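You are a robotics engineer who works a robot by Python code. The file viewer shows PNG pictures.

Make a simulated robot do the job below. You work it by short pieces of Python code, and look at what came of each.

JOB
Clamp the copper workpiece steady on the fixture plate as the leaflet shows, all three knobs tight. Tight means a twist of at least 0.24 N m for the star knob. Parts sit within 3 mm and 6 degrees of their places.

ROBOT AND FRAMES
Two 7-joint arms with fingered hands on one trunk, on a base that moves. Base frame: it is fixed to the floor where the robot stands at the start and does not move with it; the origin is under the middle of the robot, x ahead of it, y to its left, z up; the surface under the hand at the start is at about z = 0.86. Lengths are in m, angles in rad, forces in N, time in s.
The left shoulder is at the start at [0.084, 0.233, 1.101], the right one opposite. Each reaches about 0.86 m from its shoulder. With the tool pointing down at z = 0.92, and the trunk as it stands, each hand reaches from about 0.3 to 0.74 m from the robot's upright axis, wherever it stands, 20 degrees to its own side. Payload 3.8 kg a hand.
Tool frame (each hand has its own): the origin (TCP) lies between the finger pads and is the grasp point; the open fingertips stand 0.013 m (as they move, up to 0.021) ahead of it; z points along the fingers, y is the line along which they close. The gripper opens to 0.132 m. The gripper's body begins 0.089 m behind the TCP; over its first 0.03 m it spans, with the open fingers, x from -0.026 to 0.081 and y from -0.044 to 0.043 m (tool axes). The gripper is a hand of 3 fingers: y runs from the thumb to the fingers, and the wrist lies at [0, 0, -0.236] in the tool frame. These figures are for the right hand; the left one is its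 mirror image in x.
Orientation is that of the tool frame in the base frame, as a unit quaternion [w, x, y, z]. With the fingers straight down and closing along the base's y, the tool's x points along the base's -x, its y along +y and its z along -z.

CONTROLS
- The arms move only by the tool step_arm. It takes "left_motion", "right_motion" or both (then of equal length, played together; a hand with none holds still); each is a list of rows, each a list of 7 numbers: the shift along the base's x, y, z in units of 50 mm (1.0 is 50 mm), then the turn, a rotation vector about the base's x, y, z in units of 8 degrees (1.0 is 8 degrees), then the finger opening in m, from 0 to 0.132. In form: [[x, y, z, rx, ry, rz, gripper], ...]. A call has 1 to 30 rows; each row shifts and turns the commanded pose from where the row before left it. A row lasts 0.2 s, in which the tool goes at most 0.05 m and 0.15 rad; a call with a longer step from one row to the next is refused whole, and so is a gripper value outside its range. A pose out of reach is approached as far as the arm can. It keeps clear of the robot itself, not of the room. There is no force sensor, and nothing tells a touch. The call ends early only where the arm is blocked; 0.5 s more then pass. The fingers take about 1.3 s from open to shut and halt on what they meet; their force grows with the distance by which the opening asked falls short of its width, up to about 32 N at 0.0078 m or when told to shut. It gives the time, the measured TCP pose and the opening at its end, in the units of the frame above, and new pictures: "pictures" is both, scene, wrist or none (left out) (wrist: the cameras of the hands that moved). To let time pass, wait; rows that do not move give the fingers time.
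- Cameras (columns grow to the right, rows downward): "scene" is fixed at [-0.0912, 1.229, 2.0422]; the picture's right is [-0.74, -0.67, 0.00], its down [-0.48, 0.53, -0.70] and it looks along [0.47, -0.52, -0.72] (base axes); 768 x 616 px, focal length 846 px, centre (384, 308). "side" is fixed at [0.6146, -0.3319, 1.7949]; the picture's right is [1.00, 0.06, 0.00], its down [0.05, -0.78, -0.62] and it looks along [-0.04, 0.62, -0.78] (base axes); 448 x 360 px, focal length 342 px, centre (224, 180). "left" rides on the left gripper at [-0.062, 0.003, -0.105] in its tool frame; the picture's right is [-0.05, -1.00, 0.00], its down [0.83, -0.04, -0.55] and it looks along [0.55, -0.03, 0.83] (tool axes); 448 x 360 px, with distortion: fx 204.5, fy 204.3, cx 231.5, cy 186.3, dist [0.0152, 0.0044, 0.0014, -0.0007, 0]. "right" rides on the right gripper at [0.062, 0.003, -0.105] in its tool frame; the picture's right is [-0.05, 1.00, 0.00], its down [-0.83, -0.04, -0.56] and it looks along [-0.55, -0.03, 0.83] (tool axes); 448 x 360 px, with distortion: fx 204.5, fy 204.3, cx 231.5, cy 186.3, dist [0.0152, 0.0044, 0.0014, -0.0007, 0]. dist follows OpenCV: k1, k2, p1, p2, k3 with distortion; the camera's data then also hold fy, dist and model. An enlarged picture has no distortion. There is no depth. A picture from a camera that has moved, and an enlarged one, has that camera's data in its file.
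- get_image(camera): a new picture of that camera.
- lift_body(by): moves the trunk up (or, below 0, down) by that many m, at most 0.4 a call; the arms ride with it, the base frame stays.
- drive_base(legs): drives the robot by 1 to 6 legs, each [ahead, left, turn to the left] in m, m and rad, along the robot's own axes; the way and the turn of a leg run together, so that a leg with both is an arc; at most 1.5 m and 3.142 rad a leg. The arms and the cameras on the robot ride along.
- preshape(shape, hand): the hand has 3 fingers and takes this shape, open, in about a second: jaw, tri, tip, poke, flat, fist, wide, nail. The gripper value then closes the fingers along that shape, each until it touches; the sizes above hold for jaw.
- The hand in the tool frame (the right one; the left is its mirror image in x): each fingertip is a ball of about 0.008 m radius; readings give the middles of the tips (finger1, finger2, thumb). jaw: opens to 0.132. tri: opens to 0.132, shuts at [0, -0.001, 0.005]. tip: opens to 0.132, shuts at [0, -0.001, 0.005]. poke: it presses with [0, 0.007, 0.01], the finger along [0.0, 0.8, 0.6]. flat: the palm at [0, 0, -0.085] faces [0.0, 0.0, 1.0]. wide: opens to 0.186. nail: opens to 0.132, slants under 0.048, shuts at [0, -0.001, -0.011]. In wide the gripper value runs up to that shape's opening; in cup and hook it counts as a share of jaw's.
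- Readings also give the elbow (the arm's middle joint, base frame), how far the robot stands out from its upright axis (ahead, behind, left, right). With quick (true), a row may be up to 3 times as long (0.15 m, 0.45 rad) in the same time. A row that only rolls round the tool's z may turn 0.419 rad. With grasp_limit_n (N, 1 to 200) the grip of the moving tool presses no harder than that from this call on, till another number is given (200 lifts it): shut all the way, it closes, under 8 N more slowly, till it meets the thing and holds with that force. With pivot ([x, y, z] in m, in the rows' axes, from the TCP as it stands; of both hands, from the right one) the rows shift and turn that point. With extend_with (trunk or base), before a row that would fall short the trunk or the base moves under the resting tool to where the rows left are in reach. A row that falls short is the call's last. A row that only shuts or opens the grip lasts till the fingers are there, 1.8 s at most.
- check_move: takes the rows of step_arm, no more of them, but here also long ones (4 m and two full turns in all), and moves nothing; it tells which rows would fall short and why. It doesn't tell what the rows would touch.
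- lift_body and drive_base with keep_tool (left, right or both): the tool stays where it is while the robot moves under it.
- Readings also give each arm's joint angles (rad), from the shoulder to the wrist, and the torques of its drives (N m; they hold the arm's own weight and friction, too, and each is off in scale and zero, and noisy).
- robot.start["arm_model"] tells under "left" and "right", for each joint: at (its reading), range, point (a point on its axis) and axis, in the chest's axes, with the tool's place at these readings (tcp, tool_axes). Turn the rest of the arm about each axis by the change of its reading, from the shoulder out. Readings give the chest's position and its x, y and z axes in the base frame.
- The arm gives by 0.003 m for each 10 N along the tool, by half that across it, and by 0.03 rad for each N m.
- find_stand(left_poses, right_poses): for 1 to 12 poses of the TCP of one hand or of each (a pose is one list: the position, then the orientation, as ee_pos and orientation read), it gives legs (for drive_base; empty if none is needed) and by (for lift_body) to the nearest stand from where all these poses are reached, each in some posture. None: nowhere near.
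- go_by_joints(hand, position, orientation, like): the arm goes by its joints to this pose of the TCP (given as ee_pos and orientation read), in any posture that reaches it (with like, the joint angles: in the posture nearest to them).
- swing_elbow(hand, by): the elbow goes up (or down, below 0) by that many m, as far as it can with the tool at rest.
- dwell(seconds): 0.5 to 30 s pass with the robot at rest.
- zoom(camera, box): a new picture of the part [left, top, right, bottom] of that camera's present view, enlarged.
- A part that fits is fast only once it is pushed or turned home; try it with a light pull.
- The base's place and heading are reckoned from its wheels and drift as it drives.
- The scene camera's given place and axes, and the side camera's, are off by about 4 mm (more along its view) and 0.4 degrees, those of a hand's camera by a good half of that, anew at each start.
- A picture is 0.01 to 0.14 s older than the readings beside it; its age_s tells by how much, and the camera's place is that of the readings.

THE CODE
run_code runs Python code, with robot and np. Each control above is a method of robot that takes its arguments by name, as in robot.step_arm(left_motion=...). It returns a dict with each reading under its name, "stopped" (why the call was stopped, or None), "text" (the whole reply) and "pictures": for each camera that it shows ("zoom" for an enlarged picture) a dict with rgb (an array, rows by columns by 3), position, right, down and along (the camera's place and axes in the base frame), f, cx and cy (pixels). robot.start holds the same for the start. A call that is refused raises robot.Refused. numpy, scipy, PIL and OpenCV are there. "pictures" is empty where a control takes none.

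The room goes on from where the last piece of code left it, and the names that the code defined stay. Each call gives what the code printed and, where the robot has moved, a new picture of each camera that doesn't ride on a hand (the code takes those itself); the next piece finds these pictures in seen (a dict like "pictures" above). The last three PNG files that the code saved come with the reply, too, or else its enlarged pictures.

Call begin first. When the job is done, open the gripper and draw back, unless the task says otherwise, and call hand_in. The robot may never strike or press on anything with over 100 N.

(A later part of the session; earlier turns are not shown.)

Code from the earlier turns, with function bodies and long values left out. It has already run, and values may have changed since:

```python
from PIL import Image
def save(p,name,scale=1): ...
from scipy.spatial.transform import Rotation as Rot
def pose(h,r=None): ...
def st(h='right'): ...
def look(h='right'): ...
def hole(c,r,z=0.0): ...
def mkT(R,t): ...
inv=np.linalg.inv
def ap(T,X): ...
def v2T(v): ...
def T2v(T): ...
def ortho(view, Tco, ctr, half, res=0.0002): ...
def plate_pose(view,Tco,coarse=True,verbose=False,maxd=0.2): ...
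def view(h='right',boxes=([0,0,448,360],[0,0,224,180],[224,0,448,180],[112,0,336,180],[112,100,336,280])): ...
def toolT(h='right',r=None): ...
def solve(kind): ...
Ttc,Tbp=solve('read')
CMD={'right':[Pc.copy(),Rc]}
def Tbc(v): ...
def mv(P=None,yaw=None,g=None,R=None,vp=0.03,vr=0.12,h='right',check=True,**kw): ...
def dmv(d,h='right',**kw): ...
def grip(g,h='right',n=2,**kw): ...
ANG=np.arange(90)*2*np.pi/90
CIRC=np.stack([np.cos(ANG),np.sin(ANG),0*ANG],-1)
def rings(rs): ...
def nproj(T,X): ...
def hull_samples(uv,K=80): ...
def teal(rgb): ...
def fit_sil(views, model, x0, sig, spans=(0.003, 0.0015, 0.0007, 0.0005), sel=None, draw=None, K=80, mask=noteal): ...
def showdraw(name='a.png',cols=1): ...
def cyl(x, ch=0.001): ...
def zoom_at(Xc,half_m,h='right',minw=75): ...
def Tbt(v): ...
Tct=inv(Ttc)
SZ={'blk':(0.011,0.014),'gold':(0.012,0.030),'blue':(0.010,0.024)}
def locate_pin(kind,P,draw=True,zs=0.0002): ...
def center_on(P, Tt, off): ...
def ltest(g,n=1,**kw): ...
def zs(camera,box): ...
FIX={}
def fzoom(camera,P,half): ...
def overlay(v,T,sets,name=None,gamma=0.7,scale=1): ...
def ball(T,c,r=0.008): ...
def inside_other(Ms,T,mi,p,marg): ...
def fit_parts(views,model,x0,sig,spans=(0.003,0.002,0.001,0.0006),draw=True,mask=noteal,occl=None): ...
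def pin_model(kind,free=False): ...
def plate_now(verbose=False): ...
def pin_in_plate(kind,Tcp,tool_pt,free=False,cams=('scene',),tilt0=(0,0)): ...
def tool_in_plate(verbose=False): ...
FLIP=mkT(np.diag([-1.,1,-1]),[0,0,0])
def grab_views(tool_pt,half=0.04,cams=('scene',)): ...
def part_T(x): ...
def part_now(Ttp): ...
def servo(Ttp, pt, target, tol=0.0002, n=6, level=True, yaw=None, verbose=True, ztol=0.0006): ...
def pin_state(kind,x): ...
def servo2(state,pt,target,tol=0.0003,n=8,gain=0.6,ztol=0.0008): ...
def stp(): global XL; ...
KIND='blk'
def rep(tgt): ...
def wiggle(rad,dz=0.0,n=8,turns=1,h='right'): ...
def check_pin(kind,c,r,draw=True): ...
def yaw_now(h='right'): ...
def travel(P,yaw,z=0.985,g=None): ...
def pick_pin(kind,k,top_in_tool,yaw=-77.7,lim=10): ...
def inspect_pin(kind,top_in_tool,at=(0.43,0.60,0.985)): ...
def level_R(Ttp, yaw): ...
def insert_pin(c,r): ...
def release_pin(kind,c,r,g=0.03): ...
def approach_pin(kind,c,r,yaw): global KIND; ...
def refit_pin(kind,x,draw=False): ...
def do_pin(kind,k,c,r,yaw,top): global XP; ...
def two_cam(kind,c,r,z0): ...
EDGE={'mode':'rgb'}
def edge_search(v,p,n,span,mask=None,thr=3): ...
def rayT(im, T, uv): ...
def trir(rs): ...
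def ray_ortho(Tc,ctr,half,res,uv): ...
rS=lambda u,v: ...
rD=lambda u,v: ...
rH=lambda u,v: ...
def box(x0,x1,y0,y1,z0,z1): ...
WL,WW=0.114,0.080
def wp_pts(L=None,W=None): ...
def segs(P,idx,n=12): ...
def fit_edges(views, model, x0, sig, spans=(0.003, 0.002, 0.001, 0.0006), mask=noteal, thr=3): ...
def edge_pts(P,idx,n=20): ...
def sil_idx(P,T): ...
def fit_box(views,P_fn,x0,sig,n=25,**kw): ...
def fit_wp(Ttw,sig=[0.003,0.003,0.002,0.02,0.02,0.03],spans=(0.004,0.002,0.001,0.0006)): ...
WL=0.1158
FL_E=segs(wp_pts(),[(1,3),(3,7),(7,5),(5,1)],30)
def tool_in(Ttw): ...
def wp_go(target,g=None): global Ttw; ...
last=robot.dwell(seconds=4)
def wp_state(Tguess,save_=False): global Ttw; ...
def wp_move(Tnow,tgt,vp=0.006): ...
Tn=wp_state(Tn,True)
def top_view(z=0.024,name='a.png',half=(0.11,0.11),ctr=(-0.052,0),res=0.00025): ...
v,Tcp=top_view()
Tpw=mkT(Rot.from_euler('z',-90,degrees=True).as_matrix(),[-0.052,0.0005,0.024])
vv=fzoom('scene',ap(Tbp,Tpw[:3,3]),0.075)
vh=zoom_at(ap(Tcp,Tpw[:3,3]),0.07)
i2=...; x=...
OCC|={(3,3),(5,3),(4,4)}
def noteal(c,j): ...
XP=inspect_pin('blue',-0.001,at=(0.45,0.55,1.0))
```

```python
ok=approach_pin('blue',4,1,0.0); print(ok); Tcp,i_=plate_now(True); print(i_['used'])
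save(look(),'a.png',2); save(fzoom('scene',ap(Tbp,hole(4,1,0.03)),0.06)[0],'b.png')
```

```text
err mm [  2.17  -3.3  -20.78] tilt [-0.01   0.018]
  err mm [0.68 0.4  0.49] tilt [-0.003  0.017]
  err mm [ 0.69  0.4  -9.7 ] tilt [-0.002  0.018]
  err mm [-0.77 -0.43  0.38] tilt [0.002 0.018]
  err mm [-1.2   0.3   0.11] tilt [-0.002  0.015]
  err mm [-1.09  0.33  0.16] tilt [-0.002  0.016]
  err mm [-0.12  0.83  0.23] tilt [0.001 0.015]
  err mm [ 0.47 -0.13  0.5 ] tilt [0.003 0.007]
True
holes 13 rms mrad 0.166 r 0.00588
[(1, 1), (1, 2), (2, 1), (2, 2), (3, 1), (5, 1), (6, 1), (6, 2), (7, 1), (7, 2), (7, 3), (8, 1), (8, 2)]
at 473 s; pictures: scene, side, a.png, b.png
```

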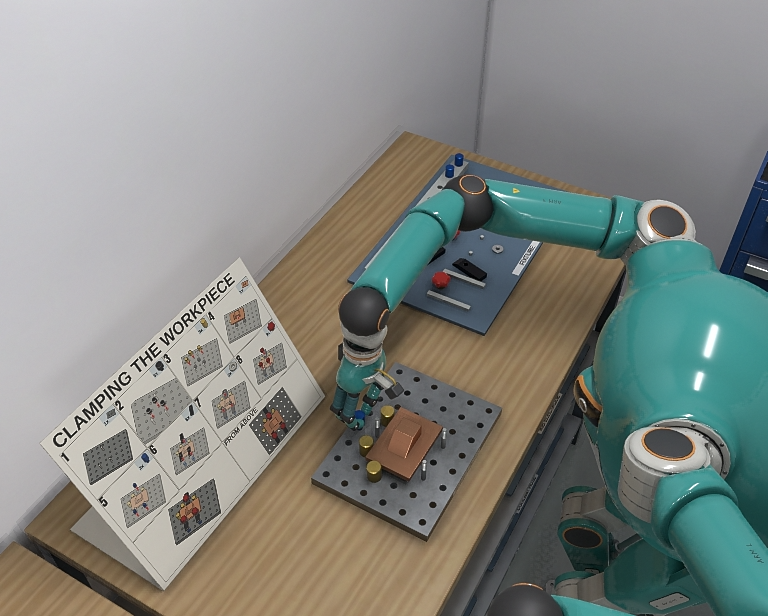

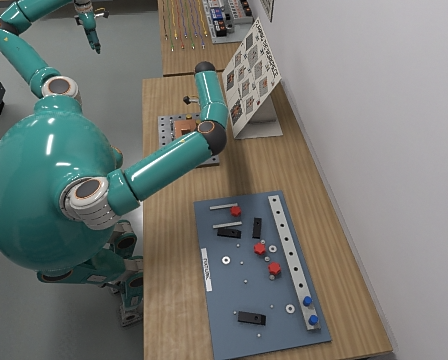

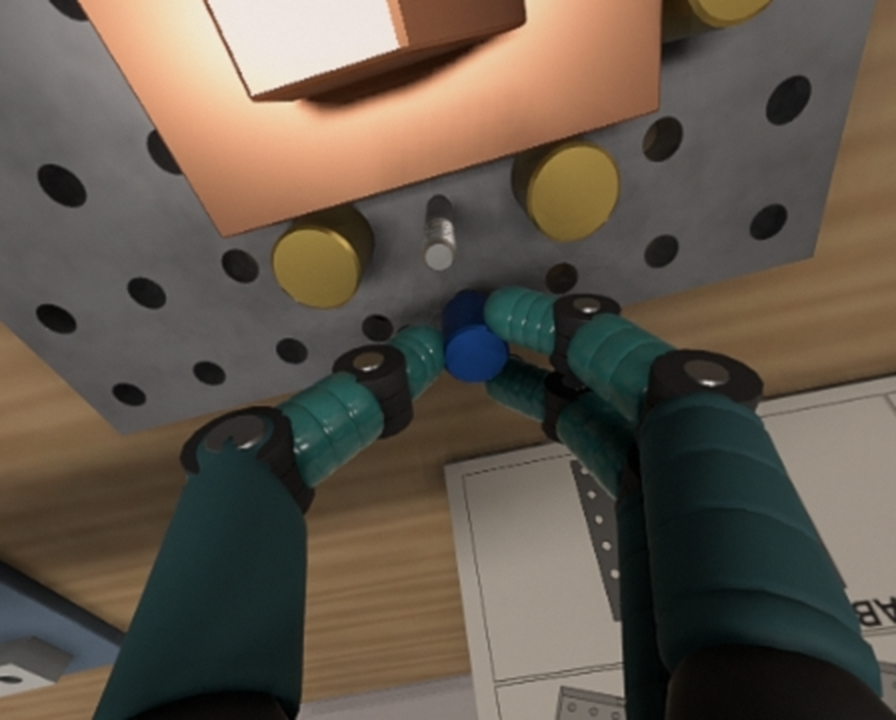

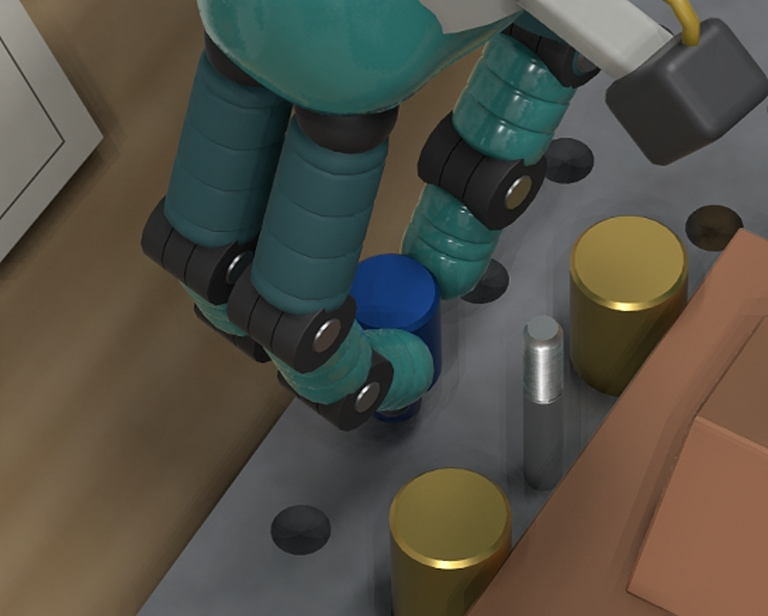

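```python
if insert_pin(4,1): release_pin('blue',4,1,g=0.026)
else: refit_pin(KIND,XP,True); print('NOT DONE')
showdraw()
```

```text
tip [-0.42  0.01  1.3 ] tilt [0.002 0.016] inhand [-0.0005  0.003  -0.0234 -0.0604  0.0074] 0.0116
tip [-0.21 -0.18 -2.52] tilt [-0.004  0.016] inhand [-0.0004  0.003  -0.0234 -0.0591  0.0016] 0.0116
tip [-0.18  0.31 -5.55] tilt [-0.012  0.017] inhand [-0.0001  0.0028 -0.0234 -0.0585 -0.0065] 0.0116
tip [-0.1   0.39 -9.58] tilt [-0.012  0.006] inhand [-0.0002  0.003  -0.0234 -0.0474 -0.0046] 0.0116
tip [  0.13   0.23 -11.97] tilt [-0.017  0.007] inhand [-0.0002  0.003  -0.0234 -0.0469 -0.0097] 0.0115
blue (4, 1) off mm [-0.38  0.35 -0.13] [0.0099 0.0238] (150, 150, 0.053)
at 482 s; pictures: scene, side, a.png
```

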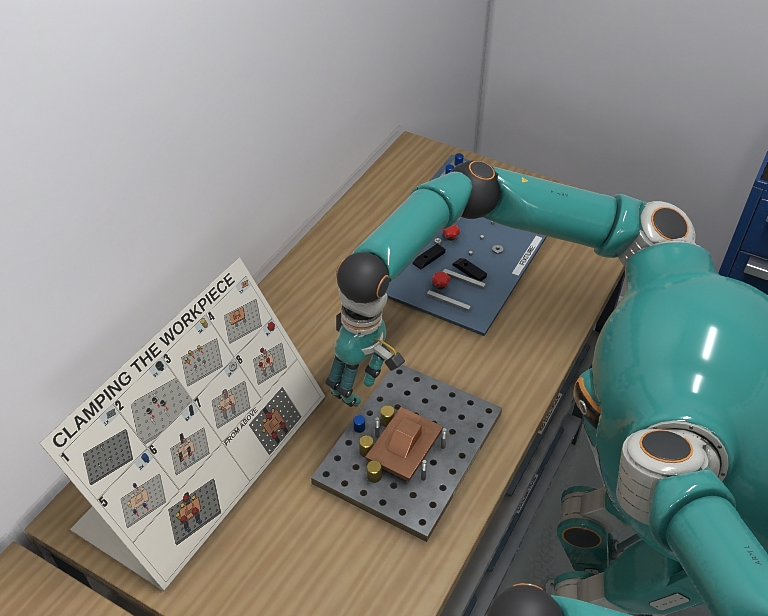

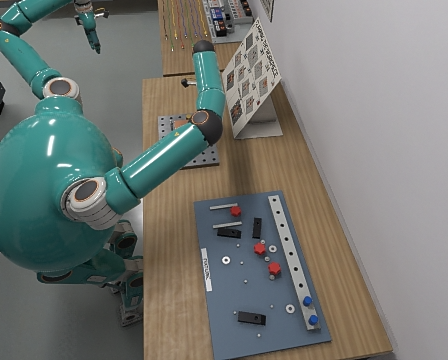

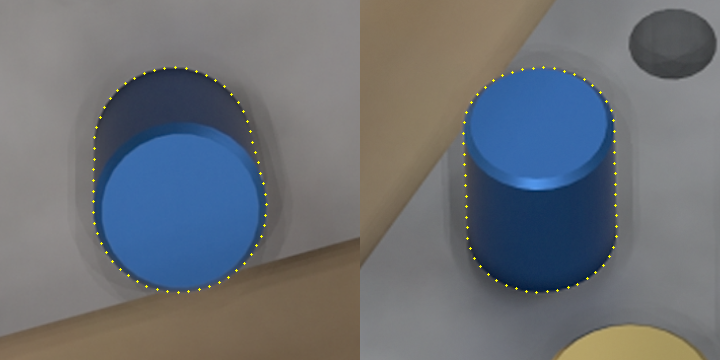

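```python
pick_pin('blue',7,-0.001); XP=inspect_pin('blue',-0.001,at=(0.45,0.55,1.0))
ok=approach_pin('blue',3,6,190); st(); Tcp,i_=plate_now(True)
if ok and i_['n']>=8 and insert_pin(3,6): release_pin('blue',3,6,g=0.026)
else: refit_pin(KIND,XP,True); print('NOT DONE')
showdraw()
```

```text
[ 0.8133 -0.0097  0.9105  0.01    0.024 ] (69, 71, 0.048) [ 0.0005 -0.0049 -0.0262]
[ 0.8134 -0.0074  0.9104  0.0099  0.0238] (78, 80, 0.044) in tool [0.0012 0.0024 0.0002]
[ 0.8134 -0.0074  0.9104  0.0099  0.0238] (76, 78, 0.047) in tool [0.0013 0.0026 0.0003]
[ 0.8134 -0.008   0.9104  0.01    0.024 ] (78, 79, 0.041) in tool [-0.0008  0.0022  0.0015]
0.0107 [ 0.0122  0.0143  0.0058 -0.0119  0.0136  0.0041  0.0004 -0.0132  0.0042]
0.0105
in hand [ 0.0002  0.0027 -0.0247 -0.0014 -0.0261] (119, 137, 0.092)
  err mm [  2.2   -5.7  -19.77] tilt [-0.011 -0.004]
  err mm [-0.25  0.02 -0.56] tilt [-0.017 -0.003]
  err mm [ -0.25   0.01 -10.76] tilt [-0.016 -0.003]
  err mm [ 0.62 -1.07  0.53] tilt [-0.033  0.006]
  err mm [ 0.45 -0.51 -0.48] tilt [-0.021 -0.004]
right [0.3184 0.626  0.9184] yaw -169.8 zaxis [ 0.0237  0.0041 -0.9997] w 0.0092 q [ 2.12  0.18 -1.19  1.46  1.6  -1.69 -2.62] elbow [0.4806, 0.3825, 1.1214]
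holes 11 rms mrad 0.13 r 0.00588
tip [-0.4   0.52  2.28] tilt [-0.023 -0.004] inhand [-0.0001  0.0027 -0.0247 -0.0064 -0.0009] 0.0092
tip [-0.23 -0.11 -3.1 ] tilt [-0.023 -0.028] inhand [-0.      0.0026 -0.0247 -0.0302 -0.0003] 0.0098
tip [-0.17  0.45 -6.72] tilt [-0.033 -0.019] inhand [-0.0002  0.0028 -0.0247 -0.0223  0.0088] 0.0098
tip [ 0.08  0.51 -9.79] tilt [-0.052 -0.034] inhand [-0.0006  0.0025 -0.0247 -0.0375  0.0266] 0.0098
tip [ -0.03   0.54 -11.68] tilt [-0.031 -0.036] inhand [-0.0001  0.0025 -0.0247 -0.0383  0.0063] 0.0098
blue (3, 6) off mm [-0.31 -0.14  0.02] [0.0099 0.024 ] (145, 153, 0.042)
at 523 s; pictures: scene, side, a.png
```

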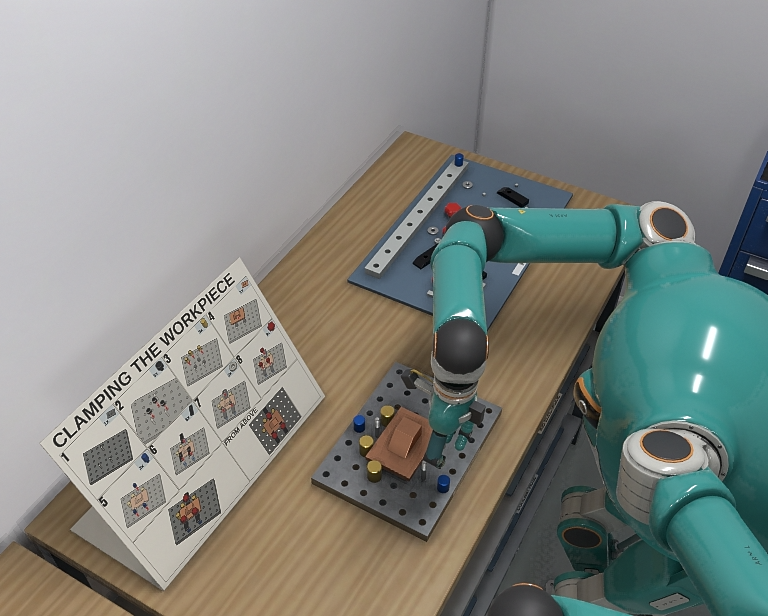

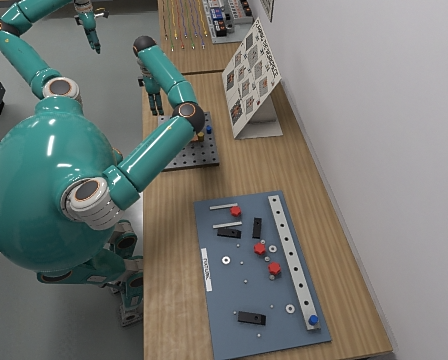

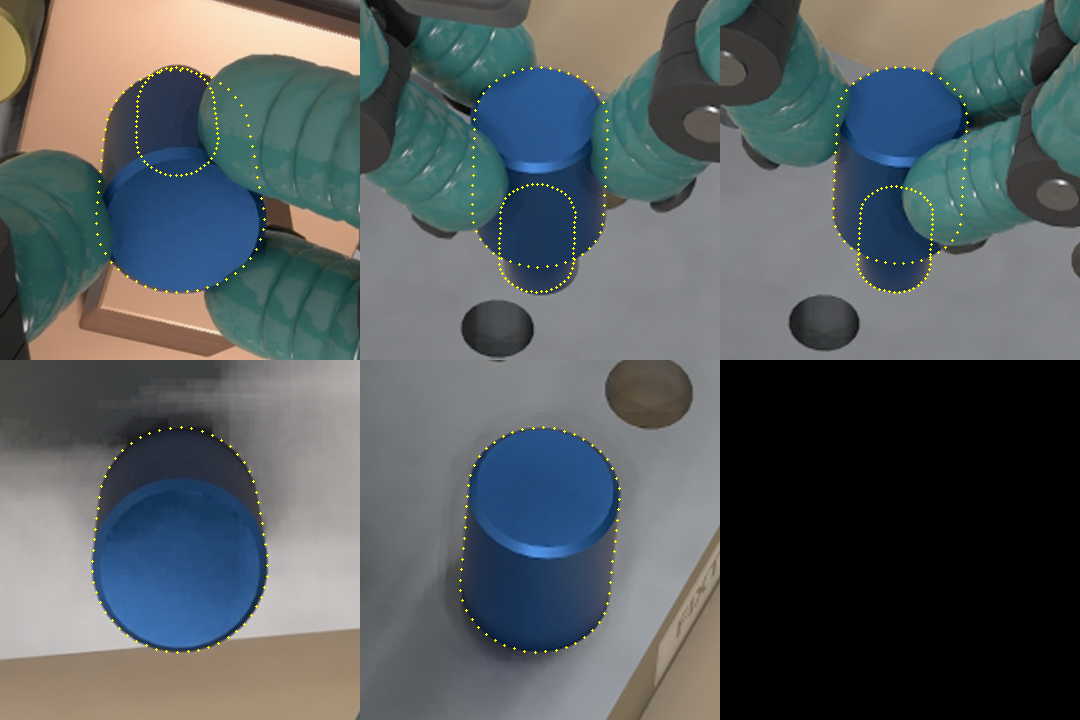

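```python
pick_pin('blue',8,-0.001); XP=inspect_pin('blue',-0.001,at=(0.45,0.55,1.0))
ok=approach_pin('blue',5,6,190); st(); Tcp,i_=plate_now(True)
if ok and i_['n']>=8 and insert_pin(5,6): release_pin('blue',5,6,g=0.026)
else: refit_pin(KIND,XP,True); print('NOT DONE')
showdraw()
```

```text
[ 0.8244 -0.0546  0.9105  0.0099  0.0229] (67, 73, 0.068) [ 0.0046 -0.0047 -0.0273]
[ 0.8243 -0.0545  0.9104  0.0099  0.023 ] (69, 73, 0.069) in tool [-0.0006  0.002   0.0004]
[ 0.8241 -0.0547  0.9104  0.0098  0.0229] (69, 74, 0.065) in tool [0.0004 0.0015 0.0005]
0.0107 [ 0.0126  0.0119  0.0053 -0.0121  0.0128  0.0053 -0.0003 -0.0146  0.004 ]
0.0102
in hand [-0.      0.0019 -0.0259  0.0007  0.0306] (110, 149, 0.101)
  err mm [  3.97  -9.87 -20.18] tilt [-0.001 -0.027]
  err mm [0.6  2.37 0.39] tilt [-0.012  0.005]
  err mm [ 0.33  1.83 -9.81] tilt [-0.028 -0.028]
  err mm [-2.3  -0.77 -0.28] tilt [-0.063 -0.022]
  err mm [ 0.58  0.05 -0.23] tilt [-0.027 -0.028]
right [0.3342 0.556  0.9196] yaw -169.8 zaxis [-0.0337 -0.005  -0.9994] w 0.0097 q [ 2.02  0.38 -1.16  1.77  1.64 -1.68 -2.53] elbow [0.5287, 0.3323, 1.1153]
holes 12 rms mrad 0.127 r 0.00587
tip [-0.51 -0.07  2.03] tilt [-0.03  -0.027] inhand [ 0.0002  0.0017 -0.0259 -0.0272  0.0615] 0.0097
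tip [-0.24 -0.76  1.36] tilt [-0.004 -0.004] inhand [-0.0021  0.0019 -0.0227 -0.0032  0.0355] 0.0098
check
NOT DONE
at 563 s; pictures: scene, side, a.png
```

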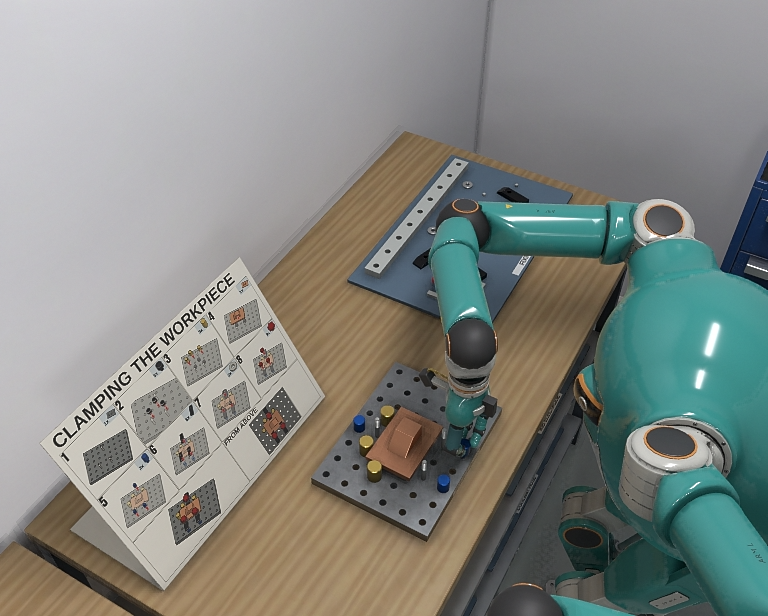

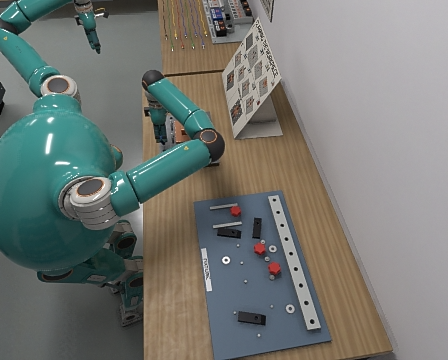

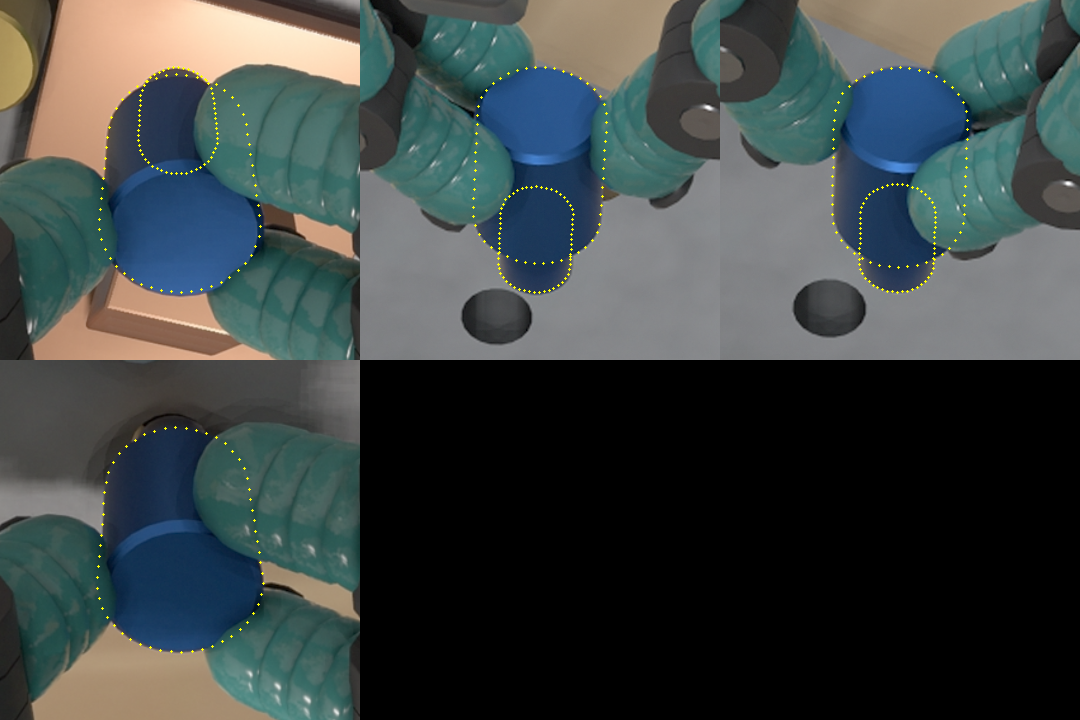

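```python
print(CMD['right'][0],pose('right')[0],(pose('right')[1]*CMD['right'][1].inv()).as_rotvec())
x=two_cam('blue',5,6,0.011)
vh=zoom_at(ap(Tct,[0,0,0.02]),0.028); Tcp,_=plate_now(); overlay(vh,Tcp,[CIRC[::2]*0.006+hole(5,6)],'b.png',scale=2,gamma=0.55)
```

```text
[0.3392 0.5495 0.9126] [0.3334 0.5562 0.9149] [0.0019 0.0016 0.0037]
head bottom mm [-0.85 -0.56 11.36] [ 0.0192 -0.0666] (69, 80, 0.094) tool z 0.0361
at 563 s; pictures: a.png, b.png
```

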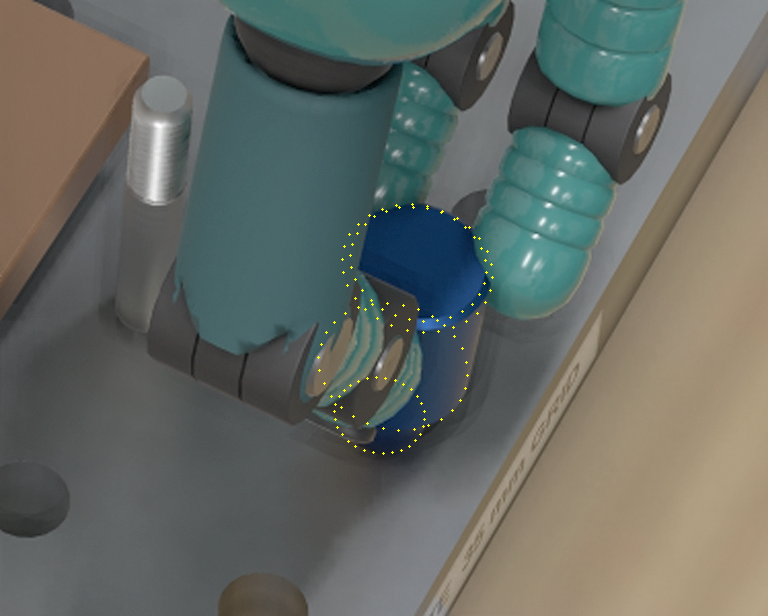

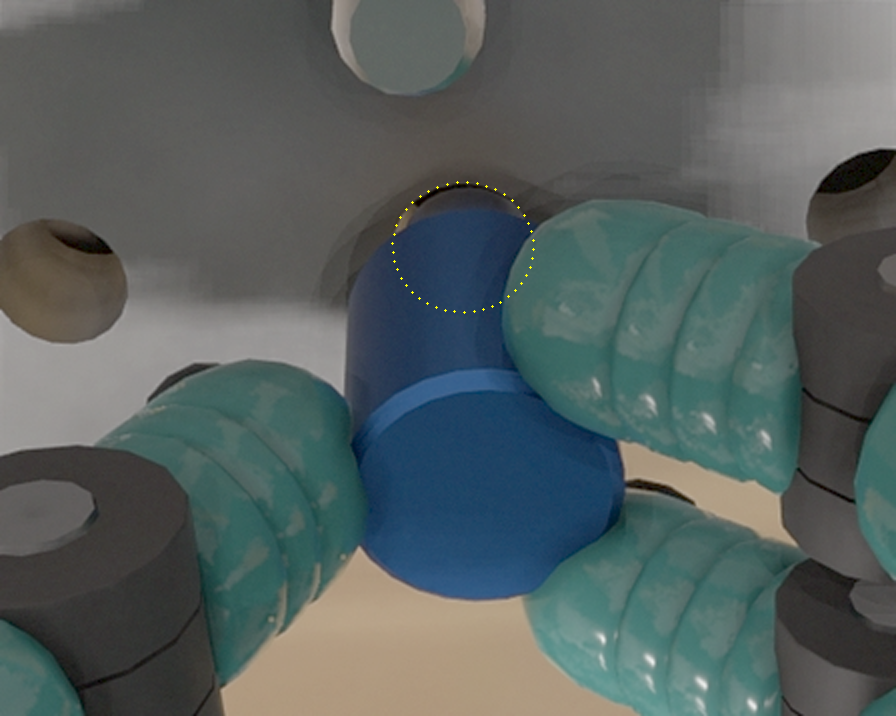

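```python
def resync(h='right'):
    p,R=pose(h); CMD[h]=[p.copy(),R]
dmv([0,0,0.03],vp=0.008); resync()
zb=0.025
travel((0.45,0.55,1.0),-60,z=1.0); vs=grab_views([0,0,zb]); mv(yaw=30); mv(yaw=120); vs+=grab_views([0,0,zb])
vh=zoom_at(ap(Tct,[0,0,zb-0.012]),0.028)
XP,i_=fit_parts([(vh,Tct@FLIP)]+vs,pin_model('blue'),[-0.001,0.0019,-zb,0,0.08],[0.005]*3+[0.1]*2); print('in hand',XP,i_)
showdraw(); print(CMD['right'][0],pose('right')[0])
```

```text
in hand [-0.0001  0.0014 -0.0252 -0.0134  0.0259] (139, 148, 0.11)
[0.45 0.55 1.  ] [0.4521 0.5482 0.9999]
at 580 s; pictures: scene, side, a.png
```

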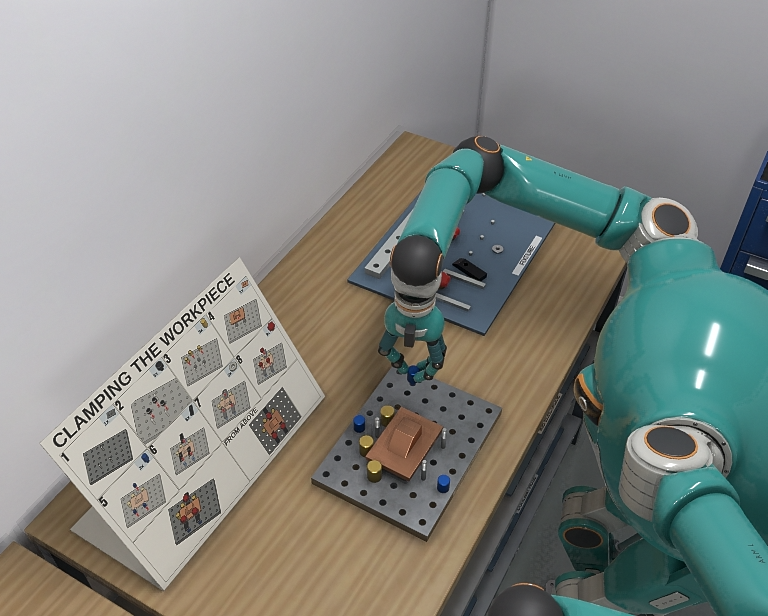

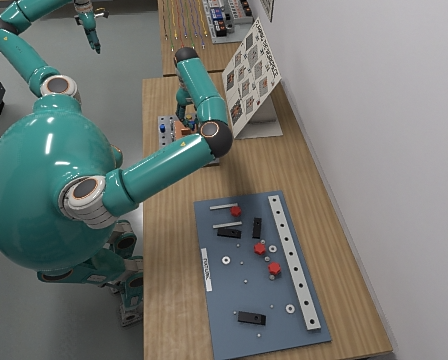

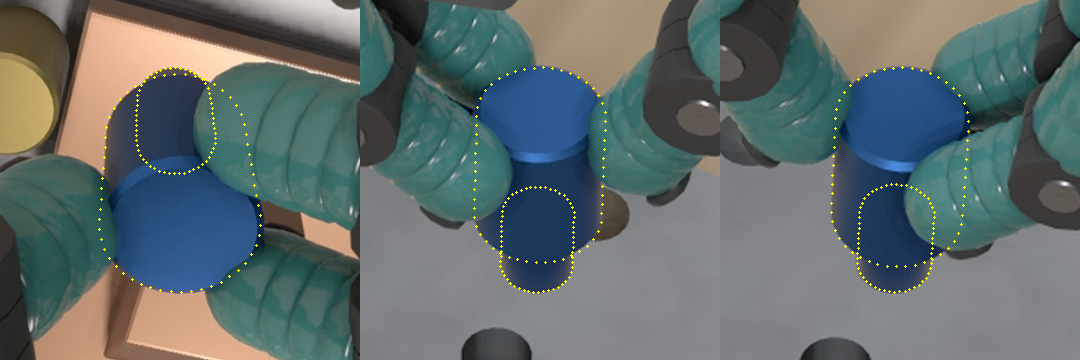

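```python
def refit_pin(kind,x,draw=False):
    vh=zoom_at(ap(Tct@FLIP,x[:3]+[0,0,SZ[kind][1]/2]),0.03)
    return fit_parts([(vh,Tct@FLIP)],pin_model(kind),x,[0.0003,0.002,0.00003,0.004,0.002],spans=(0.001,0.0006),draw=draw)
ok=approach_pin('blue',5,6,190); st(); Tcp,i_=plate_now(True)
if ok and i_['n']>=8 and insert_pin(5,6): release_pin('blue',5,6,g=0.026)
else: refit_pin(KIND,XP,True); print('NOT DONE')
showdraw()
```

```text
err mm [ -1.51   1.03 -19.74] tilt [-0.016 -0.008]
  err mm [-0.95 -0.38 -0.19] tilt [-0.021 -0.008]
  err mm [ -0.96  -0.39 -10.39] tilt [-0.021 -0.008]
  err mm [-0.42  0.81  0.3 ] tilt [-0.016 -0.012]
  err mm [0.09 0.06 0.47] tilt [-0.019 -0.009]
right [0.3345 0.5577 0.9163] yaw -170.3 zaxis [-0.0161 -0.0235 -0.9996] w 0.0094 q [ 2.09  0.39 -1.22  1.76  1.7  -1.65 -2.52] elbow [0.528, 0.3321, 1.1285]
holes 12 rms mrad 0.125 r 0.00587
tip [-0.08 -0.05  1.33] tilt [-0.019 -0.009] inhand [-0.0002  0.0014 -0.0251 -0.0289  0.0383] 0.0094
tip [-0.62  0.29 -2.96] tilt [-0.007 -0.015] inhand [ 0.      0.0013 -0.0251 -0.034   0.0259] 0.0094
tip [-0.01 -0.03 -6.94] tilt [-0.007 -0.024] inhand [ 0.      0.0011 -0.0252 -0.0431  0.0257] 0.0094
tip [  0.12  -0.01 -10.09] tilt [-0.007 -0.021] inhand [ 0.      0.0012 -0.0252 -0.0398  0.0254] 0.0094
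tip [  0.12   0.14 -12.47] tilt [-0.007 -0.023] inhand [ 0.0001  0.0012 -0.0252 -0.0417  0.0255] 0.0094
blue (5, 6) off mm [-0.05 -0.16 -0.01] [0.0099 0.024 ] (139, 146, 0.041)
at 595 s; pictures: scene, side, a.png
```

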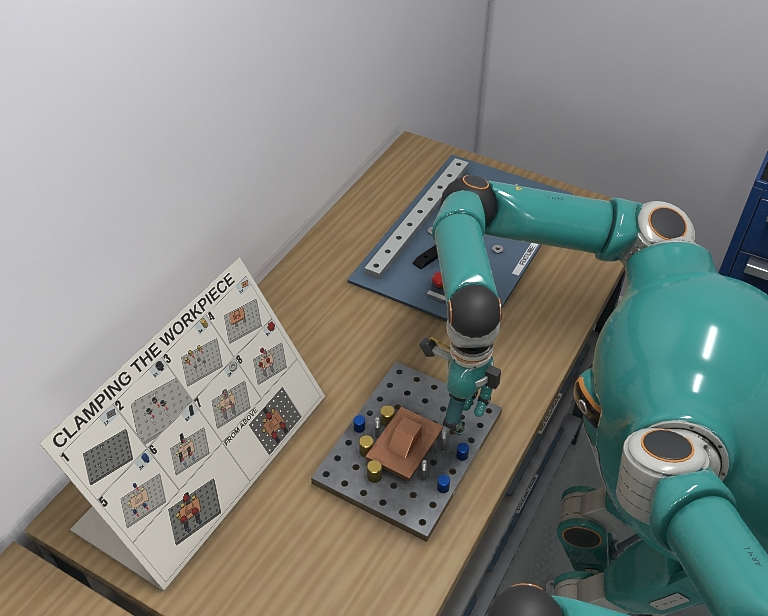

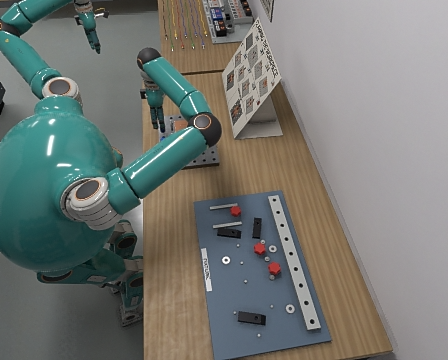

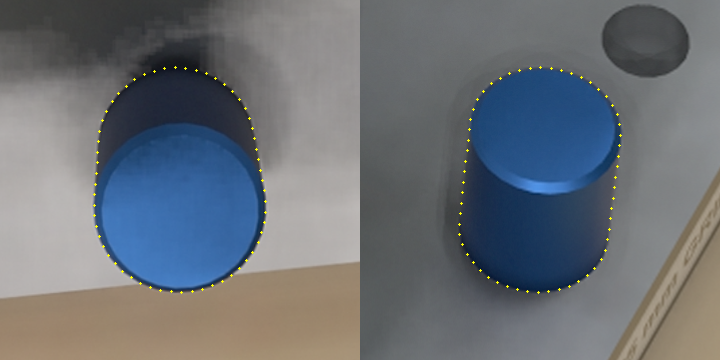

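```python
resync(); travel([0.70,0.20,1.0],12.3,z=1.0,g=0.13)
vT=view(boxes=([0,0,448,360],[0,0,224,180],[224,0,448,180],[112,0,336,180],[168,20,308,132]))
Image.fromarray((255*(ortho(vT,inv(Tbc(vT)),[0.67,0.19,0.882],(0.10,0.12),0.0002)/255)**0.7).astype(np.uint8)).save('a.png')
mv([0.60,0.0,1.05],12.3)
sS=fzoom('scene',[0.685,0.22,0.878],0.05); sD=fzoom('side',[0.685,0.22,0.878],0.05)
overlay(sS,FIX['scene'],[],'b.png',gamma=0.5)
s2S=fzoom('scene',[0.60,0.195,0.878],0.05); overlay(s2S,FIX['scene'],[],'c.png',gamma=0.5)
```

```text
at 603 s; pictures: scene, side, a.png, b.png, c.png
```

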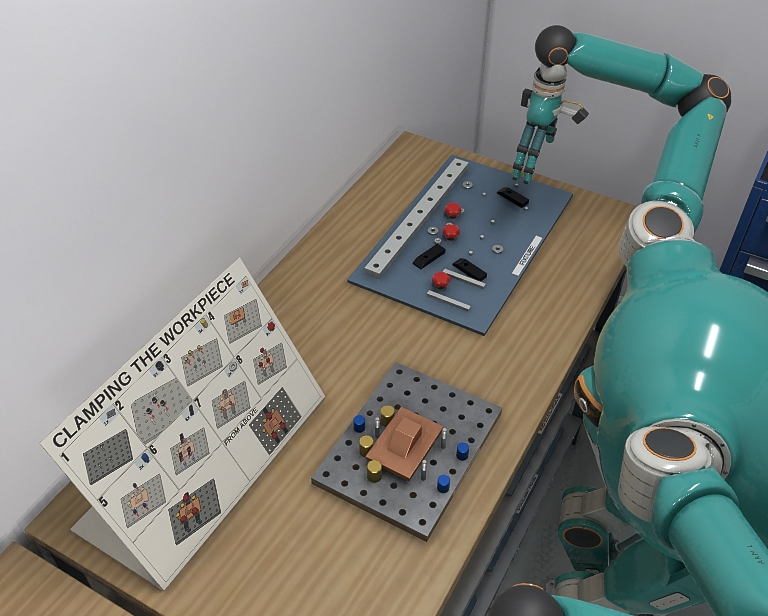

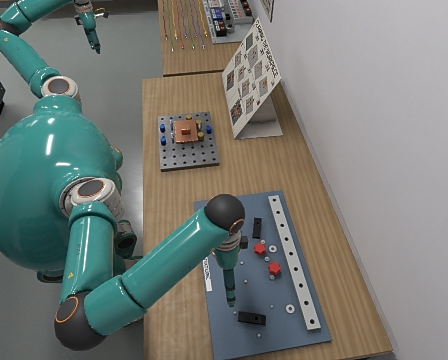

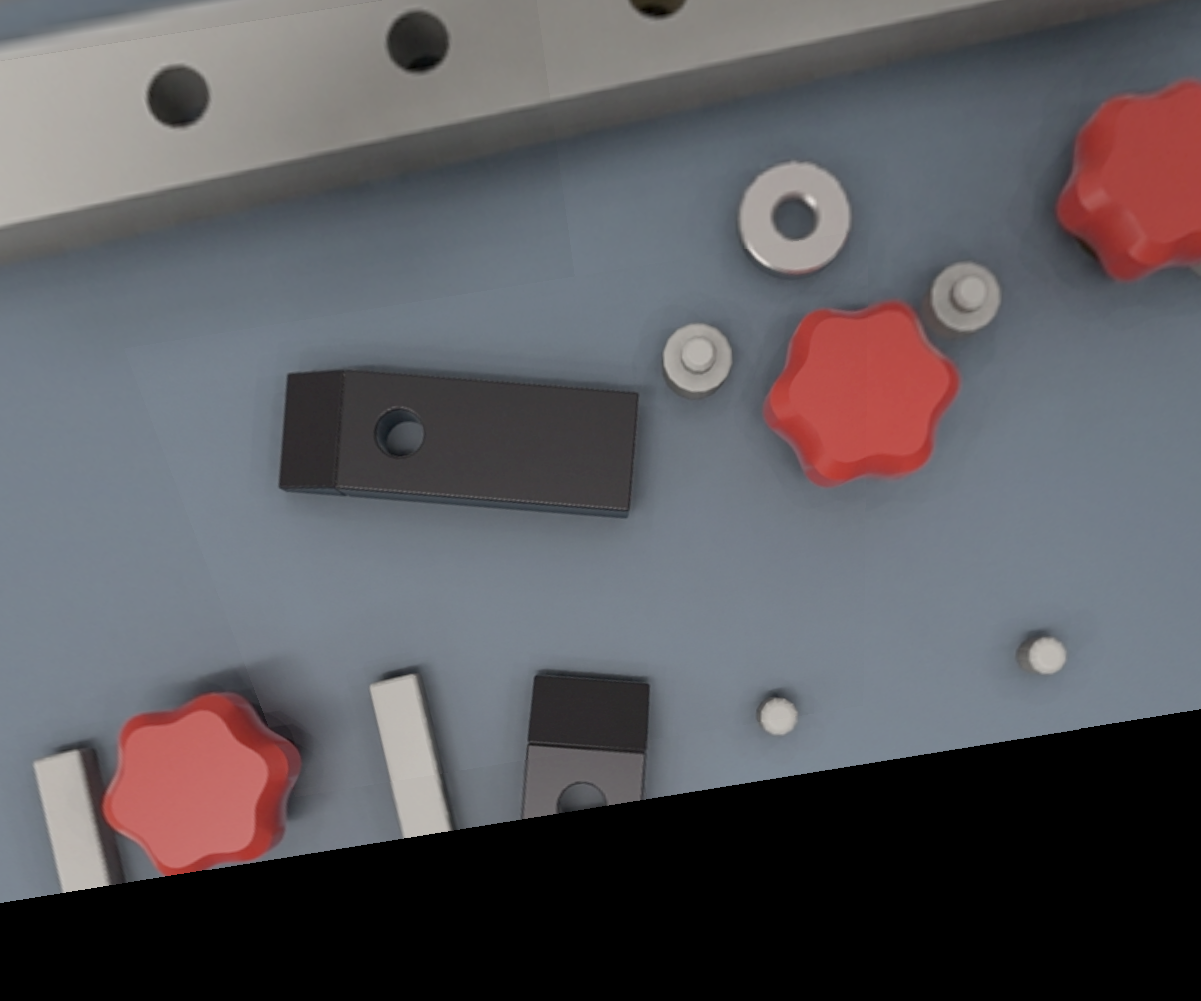

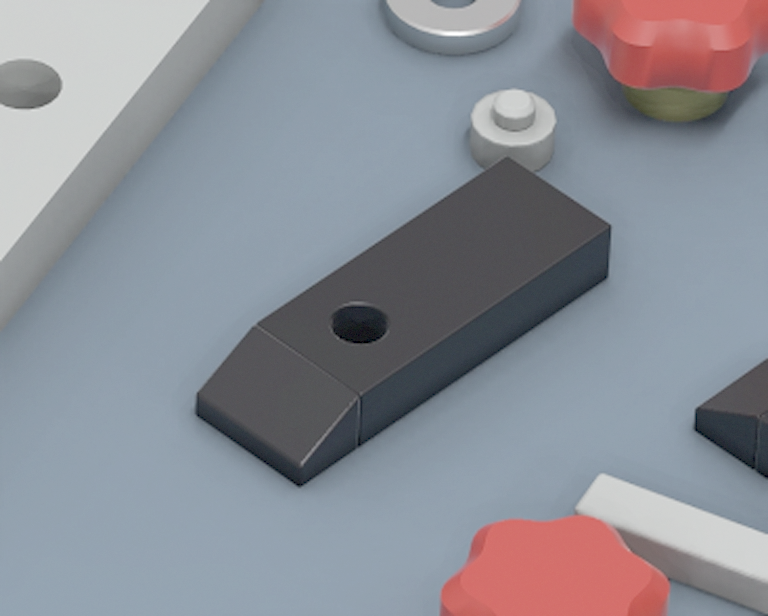

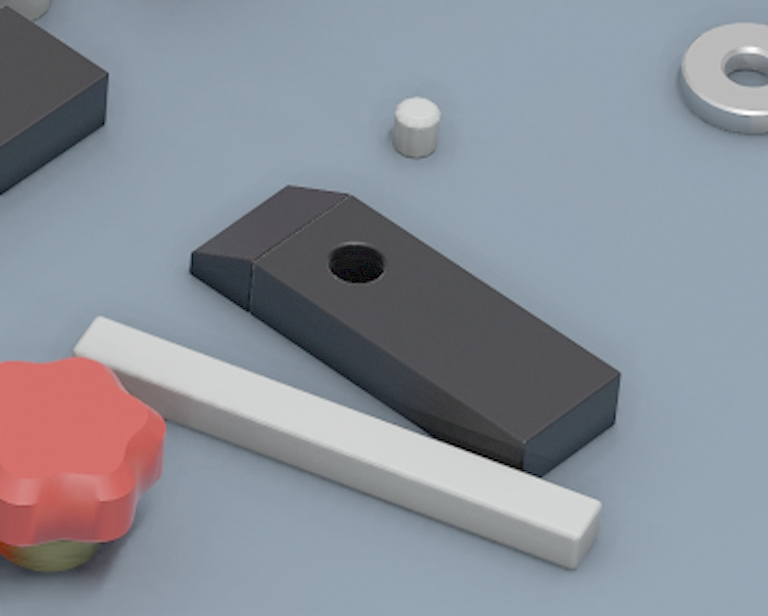

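```python
SD=dict(nose=0.025,tail=0.047,w=0.024,t=0.012,tn=0.005,ln=0.013,rh=0.0048)
def strap_pts(d=None):
    d=d or SD  # origin: hole centre on the top face, x to the nose
    prof=[(-d['tail'],0),(-d['tail'],-d['t']),(d['nose'],-d['t']),(d['nose'],-d['t']+d['tn']),(d['nose']-d['ln'],0)]
    return np.array([[x,y,z] for y in (-d['w']/2,d['w']/2) for x,z in prof])
def strap_edges():
    P=strap_pts(); return np.vstack([segs(P,[(0,4),(5,9),(0,5),(4,9),(3,8),(3,4),(8,9),(1,2),(6,7)],14),CIRC[::4]*SD['rh']])
TANG=np.stack([-np.sin(ANG),np.cos(ANG),0*ANG],-1)
def fit_strap(views,sig,free=False,spans=(0.003,0.002,0.001,0.0006),hole_=True,x0=None):
    keys=['nose','tail','w','t','tn','rh']
    x0=np.zeros(6) if x0 is None else np.array(x0,float)
    if free: x0=np.r_[x0,[SD[k] for k in keys]]; sig=list(sig)+[0.002]*6
    idx=[sil_idx(ap(v2T(x0),strap_pts()),T) for v,T in views]
    def model(x,vi):
        d=dict(SD,**dict(zip(keys,x[6:]))) if free else SD; T=v2T(x)
        X,D=edge_pts(ap(T,strap_pts(d)),idx[vi],14)
        if hole_: X=np.vstack([X,ap(T,CIRC[::4]*d['rh'])]); D=np.vstack([D,TANG[::4]@T[:3,:3].T])
        return X,D
    return fit_edges(views,model,x0,sig,spans=spans,thr=2)
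def Tz(p,deg): return mkT(Rot.from_euler('z',deg,degrees=True).as_matrix(),p)
ST={1:Tz([0.6825,0.230,0.8828],86.5),2:Tz([0.609,0.1935,0.8828],-3)}
s2D=fzoom('side',[0.60,0.195,0.878],0.05)
x,i_=fit_strap([(sS,FIX['scene']@ST[1]),(sD,FIX['side']@ST[1])],[0.003]*3+[0.01,0.01,0.05],free=True); print(x,i_); ST[1]=ST[1]@v2T(x); print(T2v(ST[1]))
x,i_=fit_strap([(s2S,FIX['scene']@ST[2])],[0.003,0.003,0.0002,0.002,0.002,0.05]); print(x,i_); ST[2]=ST[2]@v2T(x); print(T2v(ST[2]))
a=overlay(sS,FIX['scene']@ST[1],[strap_edges()],gamma=0.5); b=overlay(s2S,FIX['scene']@ST[2],[strap_edges()],gamma=0.5)
Image.fromarray(np.hstack([a,b])).save('a.png')
for uv in [(101,317),(601,504),(577,540),(77,350)]:
    o,d=rayT(s2S[0],FIX['scene'],uv); X=o+d*(0.8788-o[2])/d[2]; print('rail in strap frame',ap(inv(ST[2]),X))
```

```text
[-0.0005 -0.0008 -0.      0.0037 -0.0019 -0.0181  0.0252  0.0468  0.0235  0.0117  0.0046  0.0046] (198, 212, 0.08)
[0.6832 0.2295 0.8828 0.0044 0.0012 1.4916]
[ 0.01   -0.0144 -0.016   0.0253 -0.0235 -0.0033] (100, 104, 0.098)
[ 0.6182  0.1786  0.8668  0.0246 -0.0241 -0.0556]
rail in strap frame [0.0135 0.0497 0.0104]
rail in strap frame [-0.0721  0.0256  0.013 ]
rail in strap frame [-0.0747  0.0345  0.0128]
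rail in strap frame [0.011  0.0582 0.0102]
at 603 s; pictures: a.png
```

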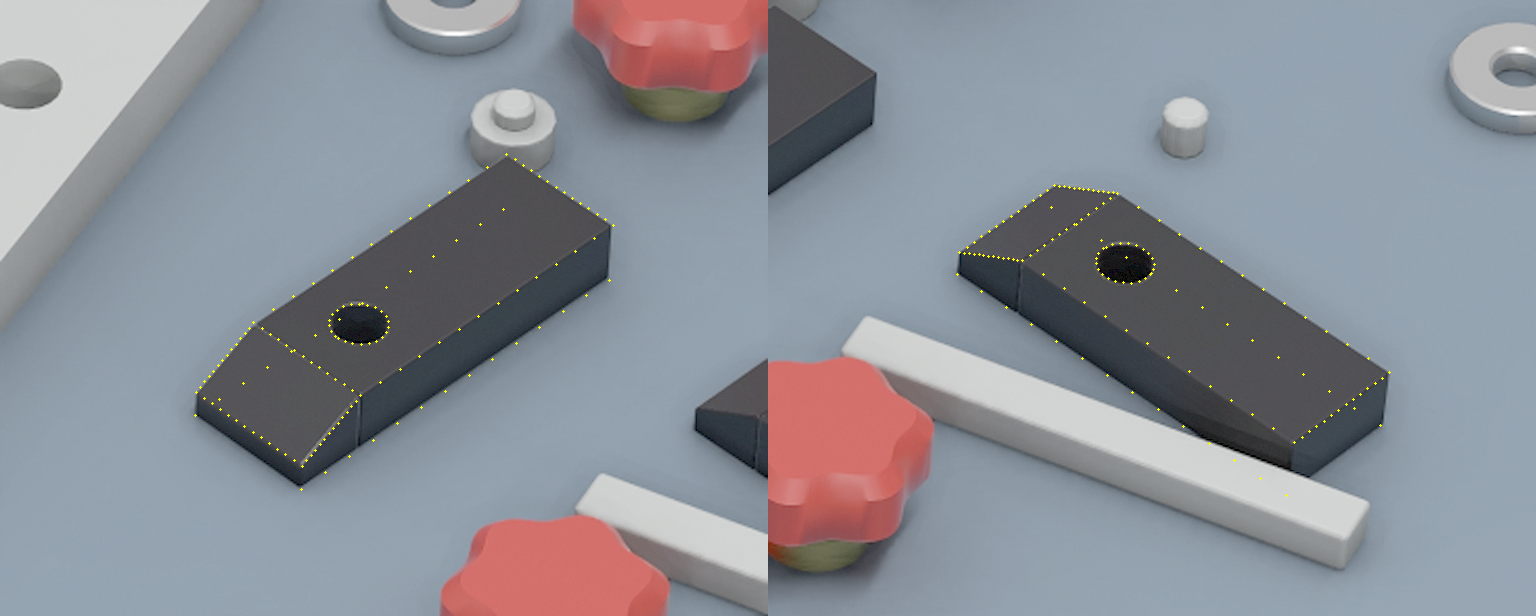

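```python
SD.update(nose=0.0251,tail=0.0468,w=0.0236,t=0.0118,tn=0.0047,rh=0.0047)
ST[2]=Tz([0.609,0.1935,0.8828],-3)
x,i_=fit_strap([(s2S,FIX['scene']@ST[2])],[0.003,0.003,1e-6,1e-5,1e-5,0.05]); ST[2]=ST[2]@v2T(x); print(T2v(ST[2]),i_)
for uv in [(101,317),(601,504),(577,540),(77,350)]:
    o,d=rayT(s2S[0],FIX['scene'],uv); X=o+d*(0.879-o[2])/d[2]; print('rail in strap frame',ap(inv(ST[2]),X))
# tool pose in the strap frame: tool x toward the nose, tool z down
def Tst(xg,zg,yg=0.0): return mkT(np.diag([1.,-1,-1]),[xg,yg,zg])
def yaw_of(Rm): return np.degrees(np.arctan2(-Rm[1,0],-Rm[0,0]))
def flat(T): return Tz(T[:3,3],np.degrees(np.arctan2(T[1,0],T[0,0])))
def strap_in_tool(Tts,sig=(0.003,0.003,0.002,1e-4,1e-4,0.05),spans=(0.003,0.002,0.001,0.0006),name=None):
    v=zoom_at(ap(Tct@Tts,[-0.008,0,-0.004]),0.046)
    x,i_=fit_strap([(v,Tct@Tts)],sig,spans=spans); T=Tts@v2T(x)
    if name: overlay(v,Tct@T,[strap_edges()],name,gamma=0.55,scale=2)
    return T,i_
def s_rel(Tts): 
    T=inv(Tts); return T[:3,3],np.arctan2(T[1,0],T[0,0])
resync(); G=flat(ST[1])@Tst(-0.031,0.035); travel(G[:3,3],yaw_of(G),z=1.0,g=0.044); st()
Tts,i_=strap_in_tool(inv(toolT())@flat(ST[1]),name='a.png'); print(s_rel(Tts),i_)
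```

```text
[ 0.6087  0.1929  0.8828  0.     -0.     -0.0773] (103, 104, 0.103)
rail in strap frame [ 0.0226  0.0363 -0.0038]
rail in strap frame [-0.0625  0.0103 -0.0038]
rail in strap frame [-0.0653  0.0192 -0.0038]
rail in strap frame [ 0.0199  0.0448 -0.0038]
right [0.6828 0.1977 0.9193] yaw -94.5 zaxis [-0.0054  0.0059 -1.    ] w 0.0448 q [ 1.74  1.69 -1.23  1.87  1.78 -1.52  1.22] elbow [0.5346, -0.064, 1.1663]
(array([-0.0318, -0.0015,  0.0363]), np.float64(0.0002777135154294508)) (100, 120, 0.077)
at 609 s; pictures: scene, side, a.png
```

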